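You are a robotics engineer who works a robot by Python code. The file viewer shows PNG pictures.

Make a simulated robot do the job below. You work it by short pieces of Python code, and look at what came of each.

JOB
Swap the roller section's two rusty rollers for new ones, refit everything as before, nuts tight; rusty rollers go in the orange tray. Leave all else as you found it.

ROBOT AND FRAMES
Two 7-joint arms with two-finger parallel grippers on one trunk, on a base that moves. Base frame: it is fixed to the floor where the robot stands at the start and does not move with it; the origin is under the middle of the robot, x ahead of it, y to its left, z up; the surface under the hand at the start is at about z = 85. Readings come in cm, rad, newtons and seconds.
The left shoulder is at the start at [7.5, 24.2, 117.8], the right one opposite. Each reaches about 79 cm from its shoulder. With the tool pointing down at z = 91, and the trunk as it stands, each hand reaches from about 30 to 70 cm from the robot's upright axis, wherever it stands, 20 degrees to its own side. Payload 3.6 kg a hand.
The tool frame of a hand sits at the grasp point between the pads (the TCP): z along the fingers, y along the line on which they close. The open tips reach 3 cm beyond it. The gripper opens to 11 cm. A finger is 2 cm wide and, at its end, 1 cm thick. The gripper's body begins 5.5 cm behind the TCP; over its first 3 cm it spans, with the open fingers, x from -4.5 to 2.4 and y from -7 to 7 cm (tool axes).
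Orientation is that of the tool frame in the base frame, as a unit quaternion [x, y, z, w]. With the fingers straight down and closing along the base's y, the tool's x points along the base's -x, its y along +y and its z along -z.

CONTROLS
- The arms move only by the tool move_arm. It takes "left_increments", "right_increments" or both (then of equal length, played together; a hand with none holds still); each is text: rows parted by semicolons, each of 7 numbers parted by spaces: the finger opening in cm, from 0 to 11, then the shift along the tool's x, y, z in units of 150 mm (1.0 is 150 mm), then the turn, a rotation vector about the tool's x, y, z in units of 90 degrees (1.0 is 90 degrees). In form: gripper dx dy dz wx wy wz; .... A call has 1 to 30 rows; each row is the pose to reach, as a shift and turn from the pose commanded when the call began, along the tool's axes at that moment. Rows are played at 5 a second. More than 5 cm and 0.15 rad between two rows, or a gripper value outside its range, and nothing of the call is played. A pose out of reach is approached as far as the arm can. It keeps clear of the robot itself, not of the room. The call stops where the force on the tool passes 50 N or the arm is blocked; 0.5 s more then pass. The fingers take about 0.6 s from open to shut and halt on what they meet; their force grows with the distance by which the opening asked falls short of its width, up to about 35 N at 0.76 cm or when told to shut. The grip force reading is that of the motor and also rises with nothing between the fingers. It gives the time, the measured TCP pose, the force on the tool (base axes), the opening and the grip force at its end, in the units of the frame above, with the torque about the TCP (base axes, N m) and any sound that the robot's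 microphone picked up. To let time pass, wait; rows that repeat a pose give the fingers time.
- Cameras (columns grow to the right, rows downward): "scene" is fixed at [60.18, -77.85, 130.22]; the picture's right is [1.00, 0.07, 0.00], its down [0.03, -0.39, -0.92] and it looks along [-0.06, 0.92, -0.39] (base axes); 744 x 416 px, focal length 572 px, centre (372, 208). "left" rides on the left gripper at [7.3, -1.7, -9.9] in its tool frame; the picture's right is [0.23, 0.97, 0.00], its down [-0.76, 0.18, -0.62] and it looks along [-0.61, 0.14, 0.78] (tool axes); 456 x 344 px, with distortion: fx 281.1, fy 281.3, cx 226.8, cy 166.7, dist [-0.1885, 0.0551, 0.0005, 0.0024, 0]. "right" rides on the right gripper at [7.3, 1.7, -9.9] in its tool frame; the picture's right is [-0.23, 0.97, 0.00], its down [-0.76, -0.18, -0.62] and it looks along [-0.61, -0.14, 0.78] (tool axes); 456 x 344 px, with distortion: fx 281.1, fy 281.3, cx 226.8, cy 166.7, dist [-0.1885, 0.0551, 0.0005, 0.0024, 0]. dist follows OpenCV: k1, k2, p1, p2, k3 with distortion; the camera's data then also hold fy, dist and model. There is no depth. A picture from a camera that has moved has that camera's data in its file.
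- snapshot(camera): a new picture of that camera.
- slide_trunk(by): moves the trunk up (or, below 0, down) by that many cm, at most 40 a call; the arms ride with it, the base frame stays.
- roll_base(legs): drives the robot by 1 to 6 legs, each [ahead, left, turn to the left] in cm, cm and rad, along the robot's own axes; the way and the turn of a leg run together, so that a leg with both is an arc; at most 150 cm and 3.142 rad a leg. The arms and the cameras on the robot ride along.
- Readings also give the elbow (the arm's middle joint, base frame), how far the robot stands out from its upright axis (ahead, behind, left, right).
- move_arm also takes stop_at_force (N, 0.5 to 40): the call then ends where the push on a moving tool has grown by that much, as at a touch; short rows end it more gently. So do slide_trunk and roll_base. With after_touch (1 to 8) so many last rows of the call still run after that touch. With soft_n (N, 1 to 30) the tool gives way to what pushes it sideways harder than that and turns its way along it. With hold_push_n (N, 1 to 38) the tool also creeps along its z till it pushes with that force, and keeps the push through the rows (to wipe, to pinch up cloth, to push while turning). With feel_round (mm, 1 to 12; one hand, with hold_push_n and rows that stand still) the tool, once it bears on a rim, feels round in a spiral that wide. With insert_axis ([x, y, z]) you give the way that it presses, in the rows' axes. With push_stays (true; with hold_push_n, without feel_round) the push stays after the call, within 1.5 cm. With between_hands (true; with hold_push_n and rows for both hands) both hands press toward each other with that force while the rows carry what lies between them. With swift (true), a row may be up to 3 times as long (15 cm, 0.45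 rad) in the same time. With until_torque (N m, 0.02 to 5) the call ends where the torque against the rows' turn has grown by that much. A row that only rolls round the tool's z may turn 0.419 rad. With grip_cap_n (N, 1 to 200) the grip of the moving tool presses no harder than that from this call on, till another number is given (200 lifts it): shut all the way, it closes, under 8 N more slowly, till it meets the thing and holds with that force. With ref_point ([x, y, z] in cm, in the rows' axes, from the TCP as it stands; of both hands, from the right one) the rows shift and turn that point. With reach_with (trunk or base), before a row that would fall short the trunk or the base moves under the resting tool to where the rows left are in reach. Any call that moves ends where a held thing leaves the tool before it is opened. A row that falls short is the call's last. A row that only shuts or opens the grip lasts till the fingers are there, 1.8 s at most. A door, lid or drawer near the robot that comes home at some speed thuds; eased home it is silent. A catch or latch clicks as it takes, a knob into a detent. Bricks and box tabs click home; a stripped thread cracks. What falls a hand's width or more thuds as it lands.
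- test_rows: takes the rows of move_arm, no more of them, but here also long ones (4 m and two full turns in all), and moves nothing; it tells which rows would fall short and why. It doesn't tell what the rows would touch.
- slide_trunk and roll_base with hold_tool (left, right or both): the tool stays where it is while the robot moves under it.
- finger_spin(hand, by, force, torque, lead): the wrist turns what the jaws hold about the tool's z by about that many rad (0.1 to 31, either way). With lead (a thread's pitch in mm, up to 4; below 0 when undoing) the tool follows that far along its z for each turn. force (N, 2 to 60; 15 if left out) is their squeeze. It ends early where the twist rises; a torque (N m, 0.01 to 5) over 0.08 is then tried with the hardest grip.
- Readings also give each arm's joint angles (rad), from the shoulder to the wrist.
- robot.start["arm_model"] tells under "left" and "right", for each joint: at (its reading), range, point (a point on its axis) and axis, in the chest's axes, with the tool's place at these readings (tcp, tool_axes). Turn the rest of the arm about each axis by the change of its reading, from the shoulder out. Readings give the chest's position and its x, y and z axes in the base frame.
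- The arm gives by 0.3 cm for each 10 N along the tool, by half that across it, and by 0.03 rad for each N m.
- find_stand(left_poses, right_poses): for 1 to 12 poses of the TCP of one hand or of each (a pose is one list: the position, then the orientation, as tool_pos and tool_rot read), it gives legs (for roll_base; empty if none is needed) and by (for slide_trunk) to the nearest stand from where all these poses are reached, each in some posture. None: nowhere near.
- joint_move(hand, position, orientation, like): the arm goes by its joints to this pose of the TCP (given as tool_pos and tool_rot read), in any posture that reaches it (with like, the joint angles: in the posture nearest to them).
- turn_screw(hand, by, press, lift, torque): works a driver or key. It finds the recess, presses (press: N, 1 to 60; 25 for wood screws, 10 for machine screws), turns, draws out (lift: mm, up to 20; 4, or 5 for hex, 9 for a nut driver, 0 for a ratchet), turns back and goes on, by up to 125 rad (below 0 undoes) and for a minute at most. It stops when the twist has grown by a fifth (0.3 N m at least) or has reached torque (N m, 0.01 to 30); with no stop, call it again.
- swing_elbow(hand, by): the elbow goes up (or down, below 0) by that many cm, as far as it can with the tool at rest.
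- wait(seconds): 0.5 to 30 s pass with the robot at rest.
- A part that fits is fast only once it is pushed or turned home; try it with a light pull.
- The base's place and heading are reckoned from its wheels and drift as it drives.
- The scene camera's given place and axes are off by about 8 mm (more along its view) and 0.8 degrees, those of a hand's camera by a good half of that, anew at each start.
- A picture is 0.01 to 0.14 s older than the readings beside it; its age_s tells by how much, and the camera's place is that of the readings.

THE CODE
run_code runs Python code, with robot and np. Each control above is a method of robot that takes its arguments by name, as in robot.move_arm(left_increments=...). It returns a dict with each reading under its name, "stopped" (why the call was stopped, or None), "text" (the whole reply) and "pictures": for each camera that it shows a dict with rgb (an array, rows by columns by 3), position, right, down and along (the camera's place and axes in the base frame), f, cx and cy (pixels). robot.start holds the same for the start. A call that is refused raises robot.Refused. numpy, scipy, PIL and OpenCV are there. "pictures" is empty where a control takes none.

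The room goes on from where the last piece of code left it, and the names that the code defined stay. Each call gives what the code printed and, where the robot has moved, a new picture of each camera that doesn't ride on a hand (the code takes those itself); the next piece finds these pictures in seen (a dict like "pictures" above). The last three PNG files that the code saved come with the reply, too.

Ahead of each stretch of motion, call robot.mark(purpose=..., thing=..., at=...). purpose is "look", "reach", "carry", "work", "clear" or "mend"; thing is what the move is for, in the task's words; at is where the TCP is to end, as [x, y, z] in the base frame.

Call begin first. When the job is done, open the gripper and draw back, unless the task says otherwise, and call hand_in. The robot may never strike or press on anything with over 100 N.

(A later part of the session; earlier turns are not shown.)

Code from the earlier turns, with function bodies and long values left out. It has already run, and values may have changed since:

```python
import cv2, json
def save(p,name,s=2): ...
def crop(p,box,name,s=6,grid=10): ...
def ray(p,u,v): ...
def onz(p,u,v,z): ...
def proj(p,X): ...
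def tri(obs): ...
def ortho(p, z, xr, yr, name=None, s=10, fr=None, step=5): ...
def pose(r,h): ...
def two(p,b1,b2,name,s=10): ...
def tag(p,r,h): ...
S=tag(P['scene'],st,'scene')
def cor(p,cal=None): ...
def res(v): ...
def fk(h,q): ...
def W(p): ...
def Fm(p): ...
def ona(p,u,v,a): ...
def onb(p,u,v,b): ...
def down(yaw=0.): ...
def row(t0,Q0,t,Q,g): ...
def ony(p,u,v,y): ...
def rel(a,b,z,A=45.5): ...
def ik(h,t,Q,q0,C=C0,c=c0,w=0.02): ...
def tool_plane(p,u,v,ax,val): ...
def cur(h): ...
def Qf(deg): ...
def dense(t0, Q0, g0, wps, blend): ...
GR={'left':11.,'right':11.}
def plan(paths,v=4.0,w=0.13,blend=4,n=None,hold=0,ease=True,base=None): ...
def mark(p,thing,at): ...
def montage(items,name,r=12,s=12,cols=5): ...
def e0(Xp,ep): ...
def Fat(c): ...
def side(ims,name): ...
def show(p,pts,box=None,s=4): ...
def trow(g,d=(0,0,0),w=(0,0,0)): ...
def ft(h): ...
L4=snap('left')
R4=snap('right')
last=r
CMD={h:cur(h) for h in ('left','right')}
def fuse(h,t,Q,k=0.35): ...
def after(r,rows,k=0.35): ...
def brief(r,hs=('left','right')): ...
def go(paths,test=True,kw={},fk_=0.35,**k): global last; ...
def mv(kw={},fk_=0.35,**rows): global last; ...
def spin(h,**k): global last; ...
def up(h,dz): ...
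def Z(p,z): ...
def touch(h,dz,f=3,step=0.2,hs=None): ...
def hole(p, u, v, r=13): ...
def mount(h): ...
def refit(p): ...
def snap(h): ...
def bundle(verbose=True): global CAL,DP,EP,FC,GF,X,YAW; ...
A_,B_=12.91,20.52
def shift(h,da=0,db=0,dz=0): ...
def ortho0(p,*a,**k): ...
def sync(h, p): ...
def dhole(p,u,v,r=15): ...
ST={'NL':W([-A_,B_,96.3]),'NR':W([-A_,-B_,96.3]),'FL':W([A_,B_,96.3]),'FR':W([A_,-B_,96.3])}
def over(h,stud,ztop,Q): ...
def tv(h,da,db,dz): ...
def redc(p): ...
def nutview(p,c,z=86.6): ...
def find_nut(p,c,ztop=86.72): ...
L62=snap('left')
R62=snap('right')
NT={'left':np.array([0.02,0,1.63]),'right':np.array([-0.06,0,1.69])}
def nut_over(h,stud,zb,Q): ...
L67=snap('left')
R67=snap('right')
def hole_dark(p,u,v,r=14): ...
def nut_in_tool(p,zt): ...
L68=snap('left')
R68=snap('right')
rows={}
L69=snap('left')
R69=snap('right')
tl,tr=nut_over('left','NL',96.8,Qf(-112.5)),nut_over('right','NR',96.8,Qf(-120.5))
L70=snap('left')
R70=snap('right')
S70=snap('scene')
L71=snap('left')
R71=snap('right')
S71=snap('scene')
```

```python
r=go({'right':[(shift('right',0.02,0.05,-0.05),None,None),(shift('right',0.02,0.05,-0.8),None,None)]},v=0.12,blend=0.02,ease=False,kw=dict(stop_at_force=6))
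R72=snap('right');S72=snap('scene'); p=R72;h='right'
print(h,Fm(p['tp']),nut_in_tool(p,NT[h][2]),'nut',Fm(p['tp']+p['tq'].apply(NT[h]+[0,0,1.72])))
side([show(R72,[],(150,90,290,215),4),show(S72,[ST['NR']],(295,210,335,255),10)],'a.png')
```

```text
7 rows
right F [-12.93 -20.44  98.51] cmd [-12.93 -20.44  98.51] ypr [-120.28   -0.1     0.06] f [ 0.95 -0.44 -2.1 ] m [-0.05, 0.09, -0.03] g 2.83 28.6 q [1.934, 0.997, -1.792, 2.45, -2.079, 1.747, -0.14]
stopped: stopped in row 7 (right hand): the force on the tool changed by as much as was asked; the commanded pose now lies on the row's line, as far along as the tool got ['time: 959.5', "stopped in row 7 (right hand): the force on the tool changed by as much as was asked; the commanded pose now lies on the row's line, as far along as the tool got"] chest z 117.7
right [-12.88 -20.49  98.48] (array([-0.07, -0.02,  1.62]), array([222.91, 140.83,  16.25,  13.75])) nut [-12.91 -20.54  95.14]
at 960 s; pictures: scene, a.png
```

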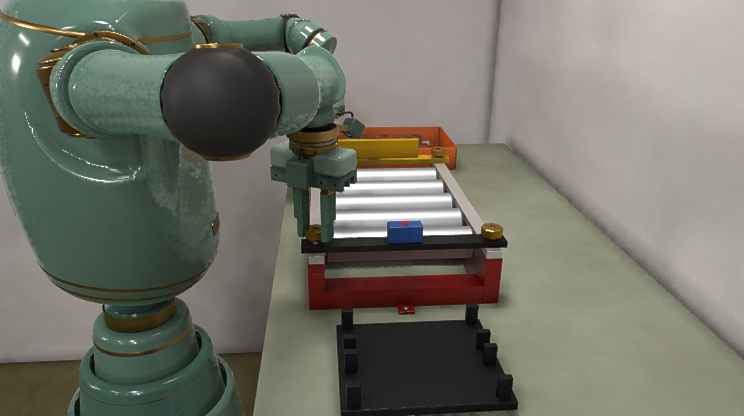

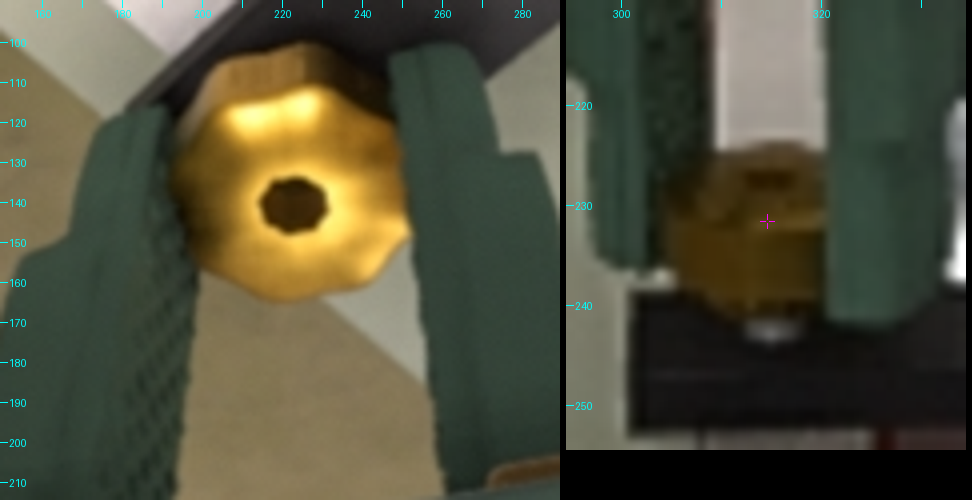

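```python
mark('work','near left nut',W([-A_,B_,98.05]))
dl=tv('left',0.02,0,-0.1);dr=tv('right',0.01,0,-0.13)
r=mv(left=[trow(2.0,dl),trow(2.0,dl)],right=[trow(2.0,dr),trow(2.0,dr)])
r=spin('left',by=31,force=15,torque=0.8,lead=1.0)
L73=snap('left')
side([show(L4,[],(165,90,305,215),4),show(L73,[],(165,90,305,215),4)],'a.png')
```

```text
left F [-12.92  20.46  98.45] cmd [-12.9   20.46  98.39] ypr [-112.48    0.11   -0.23] f [2.15 0.19 2.  ] m [0.01, -0.01, 0.02] g 2.82 28.4 q [1.719, 0.983, -1.559, 2.442, 2.192, -1.916, 0.117]
right F [-12.92 -20.44  98.51] cmd [-12.92 -20.44  98.43] ypr [-120.28   -0.03    0.16] f [-0.72  0.61  1.5 ] m [0.03, 0.07, 0.02] g 2.83 29.5 q [1.932, 0.997, -1.792, 2.447, -2.077, 1.747, -0.141]
stopped: None ['time: 960.0'] chest z 117.83
left F [-12.81  20.5   97.95] cmd [-12.81  20.5   97.95] ypr [56.73  0.25 -0.03] f [ 0.49 -0.78  0.2 ] m [-0.01, 0.02, 0.01] g 4.41 0.1 q [1.304, 0.927, -1.124, 2.438, 2.33, -2.302, -3.005]
stopped: None ['time: 1028.1', 'fingers rolled: 22.166', 'strokes: 8'] chest z 117.8
at 1028 s; pictures: scene, a.png
```

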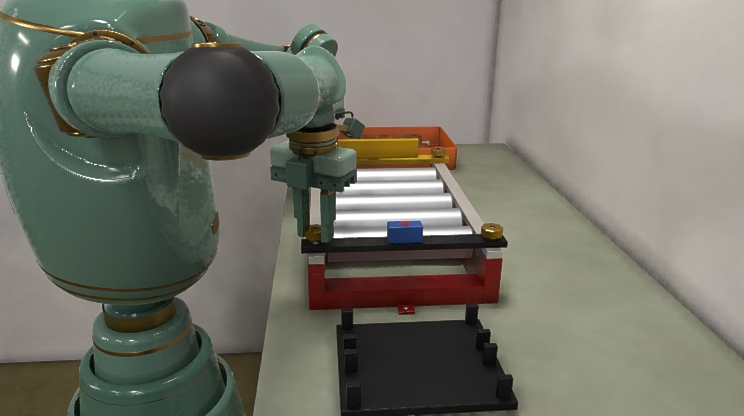

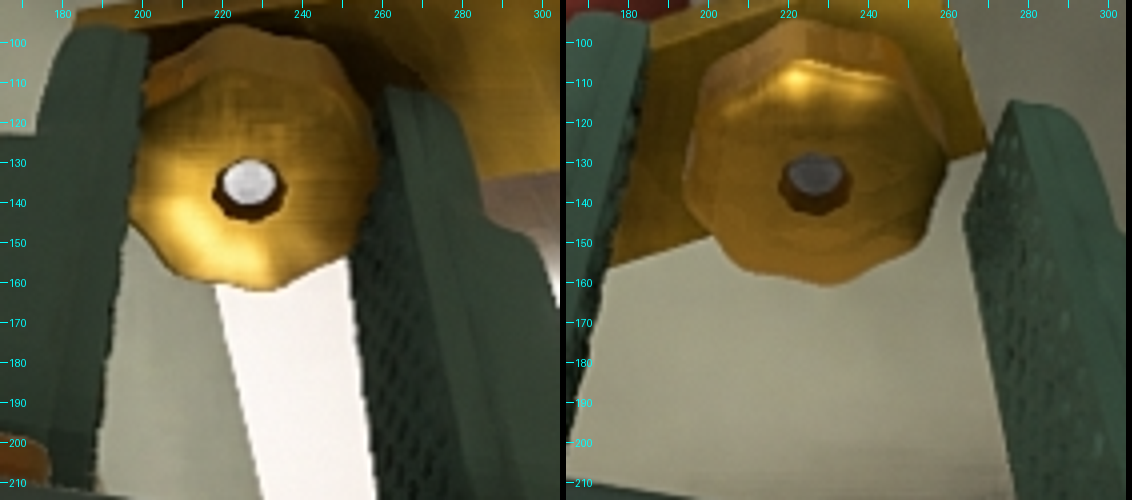

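```python
r=spin('left',by=20,force=15,torque=0.8,lead=1.0)
L74=snap('left')
side([show(L4,[],(165,90,305,215),4),show(L74,[],(165,90,305,215),4),nutview(L74,ST['NL'],96.3)],'a.png')
```

```text
left F [-12.77  20.59  97.91] cmd [-12.77  20.59  97.91] ypr [150.42  -0.02   0.11] f [ 0.48 -0.17 -0.3 ] m [-0.01, -0.03, 0.01] g 4.36 0.1 q [1.585, 0.977, -1.438, 2.442, 2.201, -2.014, -1.529]
stopped: the twist at the wrist rose to the torque asked for ['time: 1070.6', 'fingers rolled: 3.944', 'strokes: 5', 'stopped: the twist at the wrist rose to the torque asked for'] chest z 117.8
at 1071 s; pictures: scene, a.png
```

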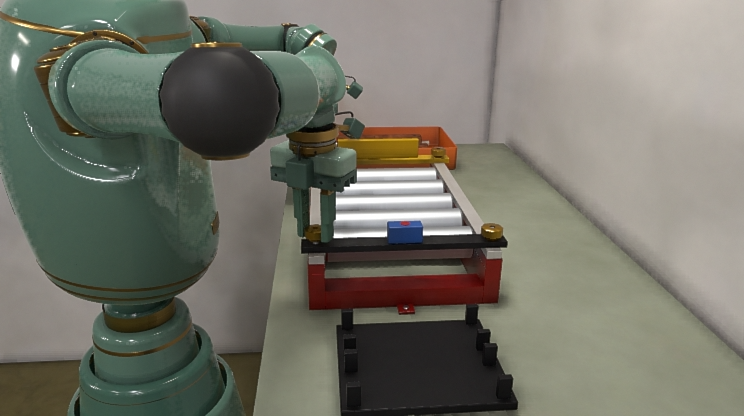

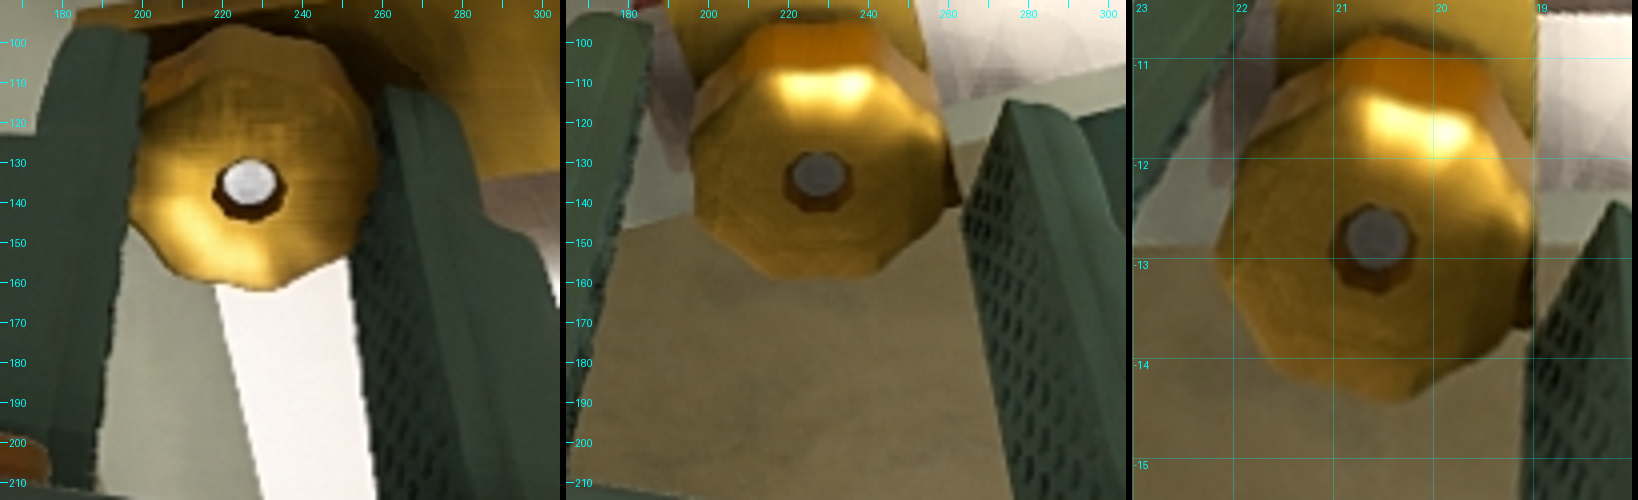

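```python
mark('work','near right nut',W([-A_,-B_,98.05]))
r=spin('right',by=31,force=15,torque=0.8,lead=1.0)
R75=snap('right');S75=snap('scene')
side([show(R4,[],(150,90,290,215),4),show(R75,[],(150,90,290,215),4),show(S75,[ST['NR']],(295,210,335,255),10)],'a.png')
```

```text
right F [-12.95 -20.47  98.21] cmd [-12.95 -20.47  98.21] ypr [49.12 -0.28 -0.76] f [ 0.78 -0.92 -0.4 ] m [0.01, -0.02, 0.04] g 4.43 0.1 q [1.215, 0.918, -1.025, 2.447, -2.609, 2.429, 2.779]
stopped: None ['time: 1128.4', 'fingers rolled: 19.024', 'strokes: 7'] chest z 117.8
at 1128 s; pictures: scene, a.png
```

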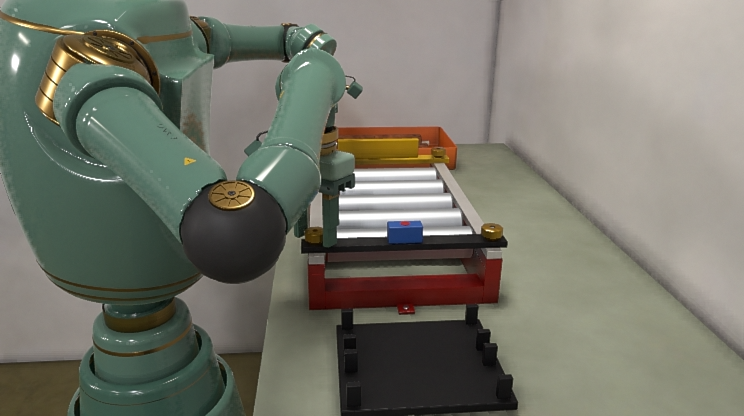

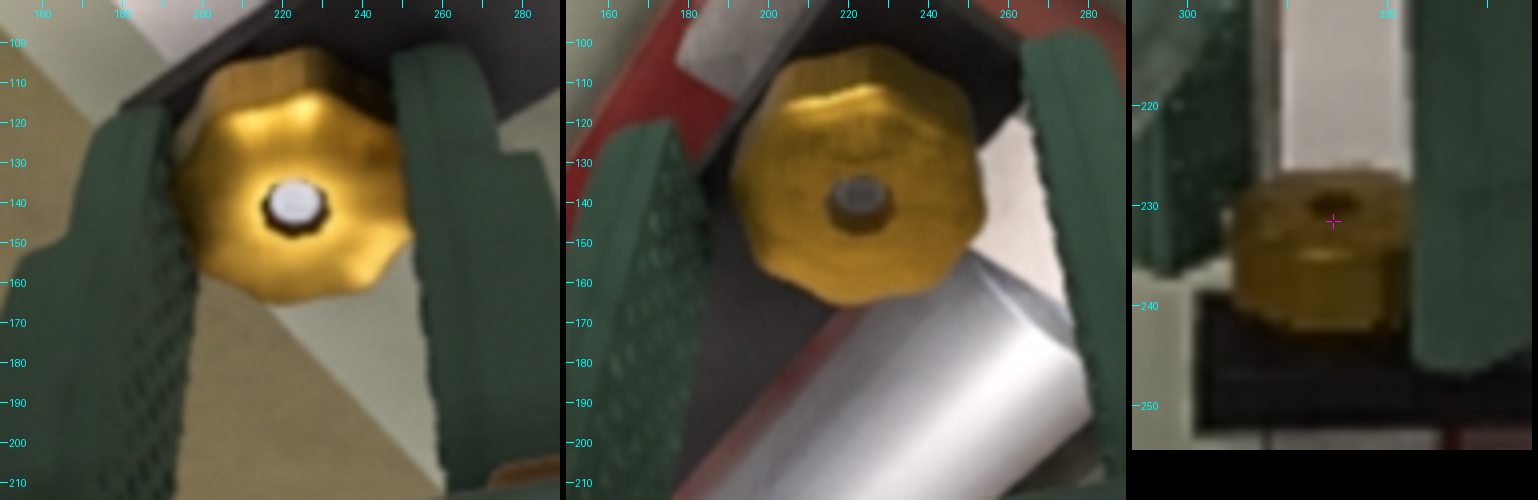

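```python
print(last['right_elbow'])
r=spin('right',by=20,force=15,torque=0.8,lead=1.0); print(r['right_elbow'])
R76=snap('right');S76=snap('scene')
side([show(R4,[],(150,90,290,215),4),show(R76,[],(150,90,290,215),4),nutview(R76,ST['NR'],96.3)],'a.png')
```

```text
[45.05, -31.99, 108.84]
right F [-12.91 -20.42  98.21] cmd [-12.91 -20.42  98.21] ypr [157.95  -0.65  -0.31] f [-0.69 -0.61 -0.1 ] m [-0.05, 0.01, 0.01] g 4.38 0.0 q [1.482, 0.988, -1.319, 2.452, -2.358, 2.114, 1.103]
stopped: the twist at the wrist rose to the torque asked for ['time: 1171.6', 'fingers rolled: 7.505', 'strokes: 5', 'stopped: the twist at the wrist rose to the torque asked for'] chest z 117.8
[45.39, -33.52, 113.58]
at 1172 s; pictures: scene, a.png
```

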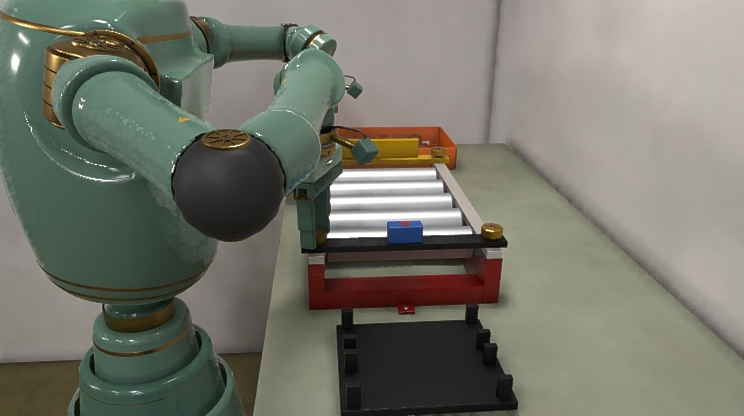

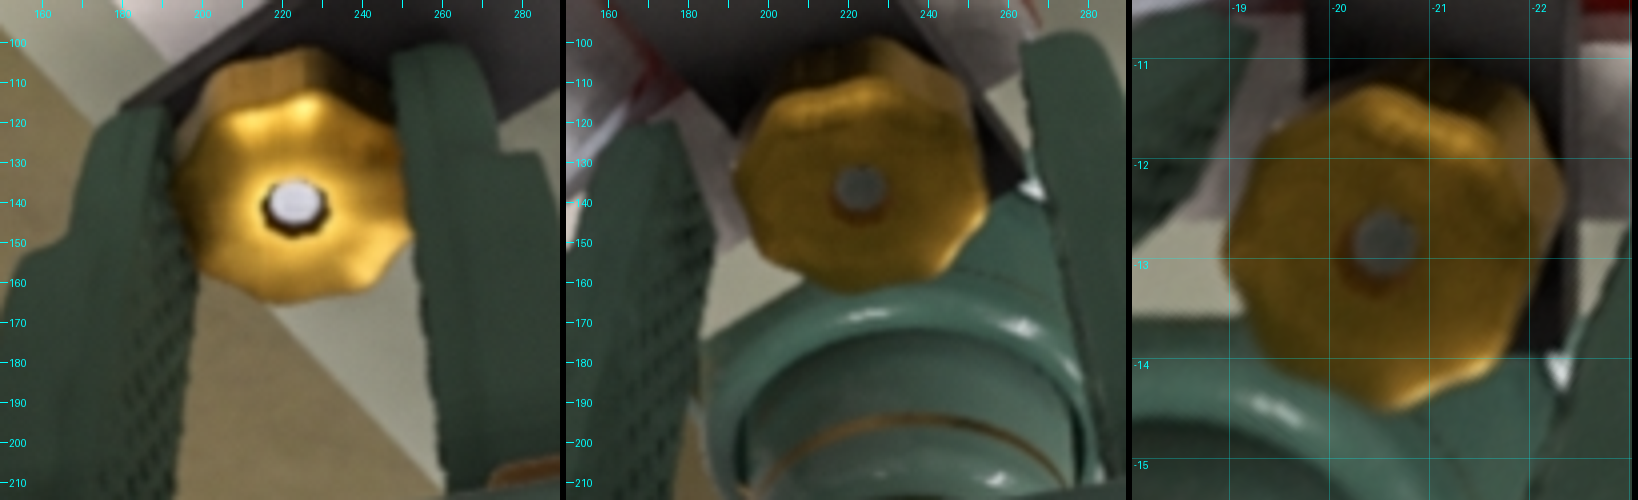

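```python
mark('clear','roller section',W([-10,24,117]))
GR['left']=4.4;GR['right']=4.4
r=go({'left':[(up('left',5),None,4.4),(W([-10,24,117]),None,11)],'right':[(up('right',5),None,4.4),(W([-10,-24,117]),None,11)]},v=3.6,blend=3)
L77=snap('left');R77=snap('right');S77=snap('scene')
side([show(S,[],(290,115,530,320),3),show(S77,[],(290,115,530,320),3)],'f1.png')
side([show(L77,[],None,2),show(R77,[],None,2)],'f2.png')
side([show(S,[],(295,215,335,265),7),show(S77,[],(295,215,335,265),7),show(S,[],(475,215,515,265),7),show(S77,[],(475,215,515,265),7),show(S77,[],(420,130,455,180),7)],'f3.png')
```

```text
8 rows
left F [-10.3   24.02 117.35] cmd [-10.1   24.01 117.12] ypr [150.76   0.04  -0.23] f [ 0.14 -0.42 -0.1 ] m [-0.01, -0.01, -0.03] g 10.98 0.1 q [2.55, 0.972, -1.861, 2.136, 2.861, -2.061, -1.829]
right F [-10.2  -23.92 116.91] cmd [-10.07 -23.97 116.97] ypr [158.07  -0.56  -0.18] f [-0.49  0.07  0.  ] m [-0.02, -0.01, 0.0] g 11.01 0.1 q [2.033, 0.988, -1.255, 2.147, -2.105, 2.524, 0.651]
stopped: None ['time: 1173.7'] chest z 117.86
at 1174 s; pictures: scene, f1.png, f2.png, f3.png
```

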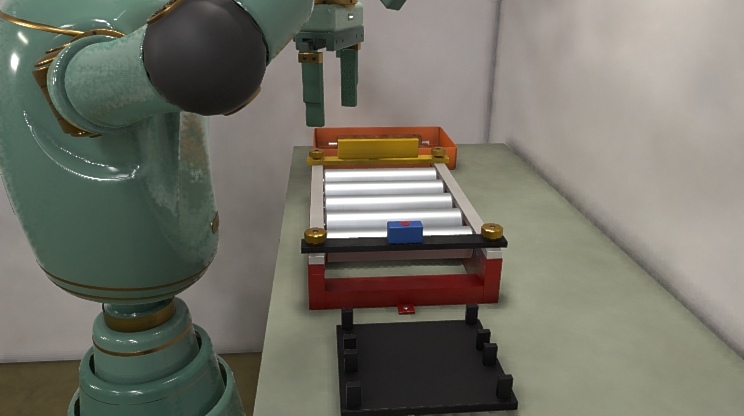

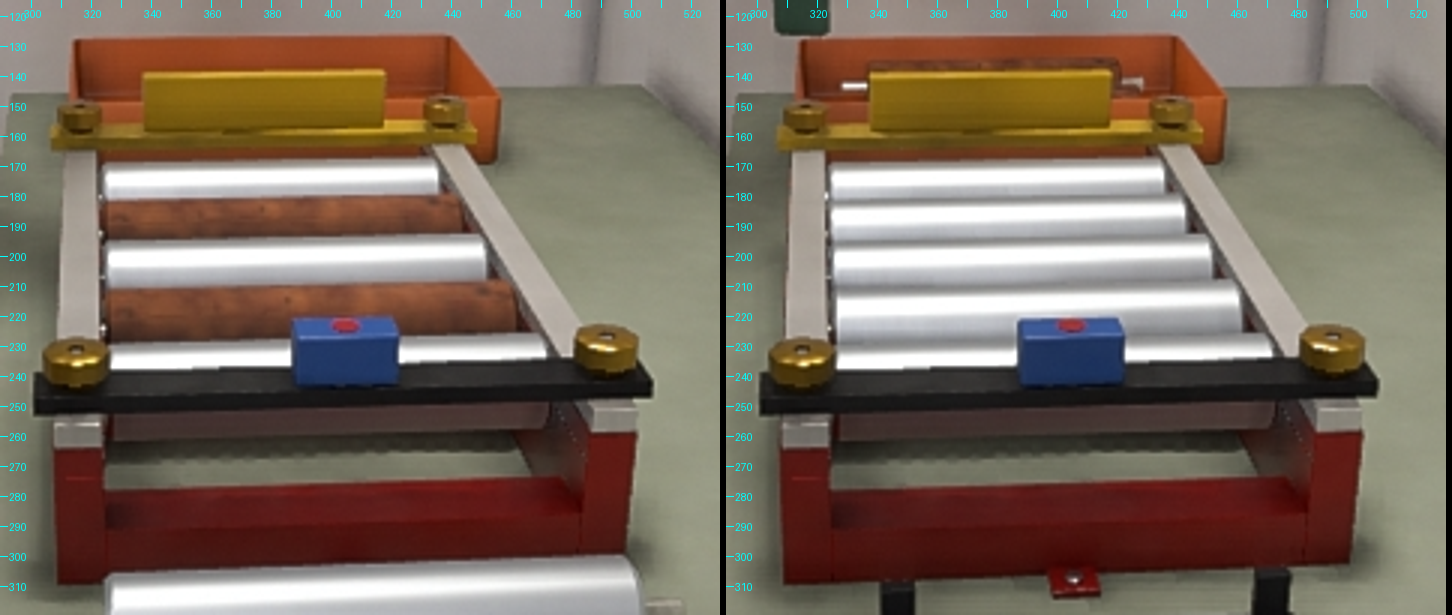

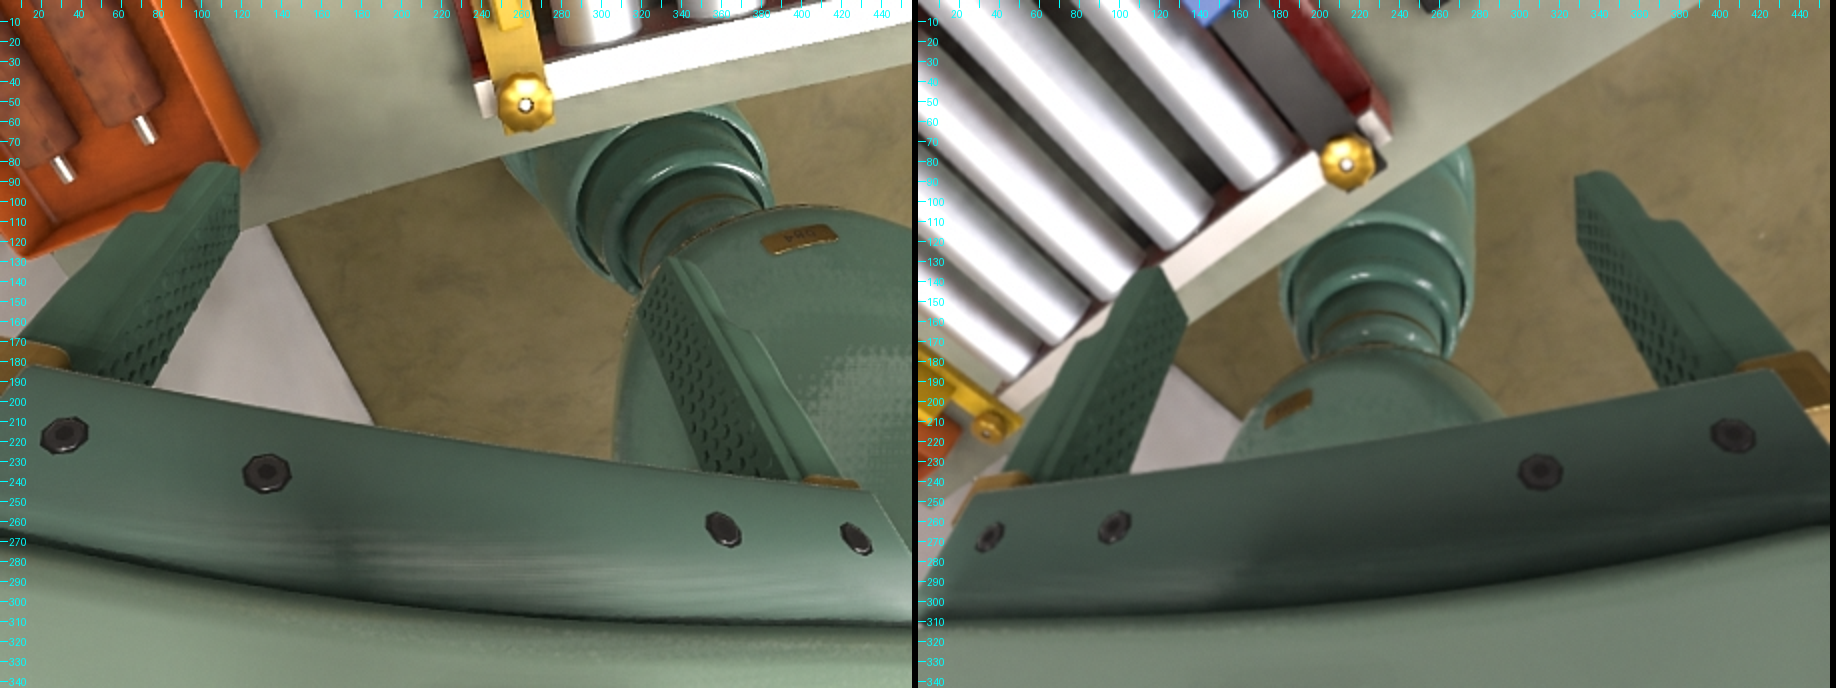

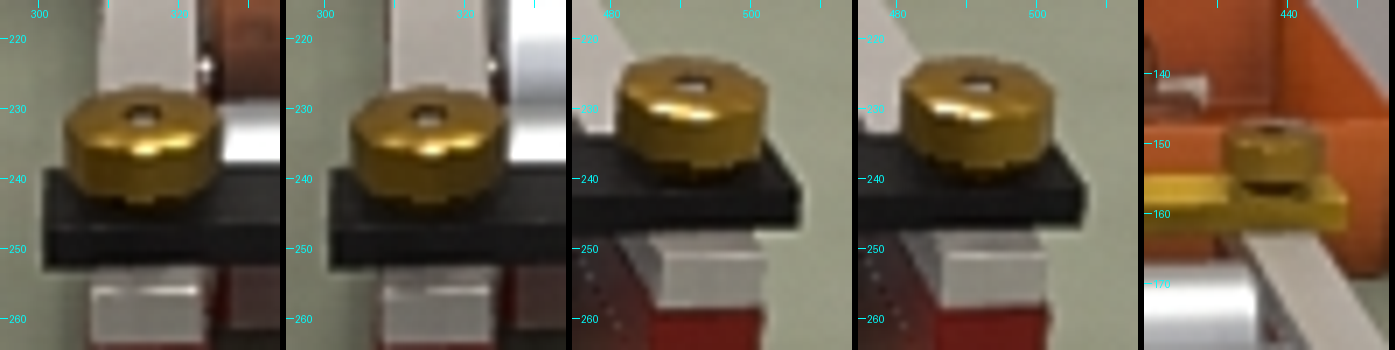

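Request:
hand_in()

```text
Handed in.
```

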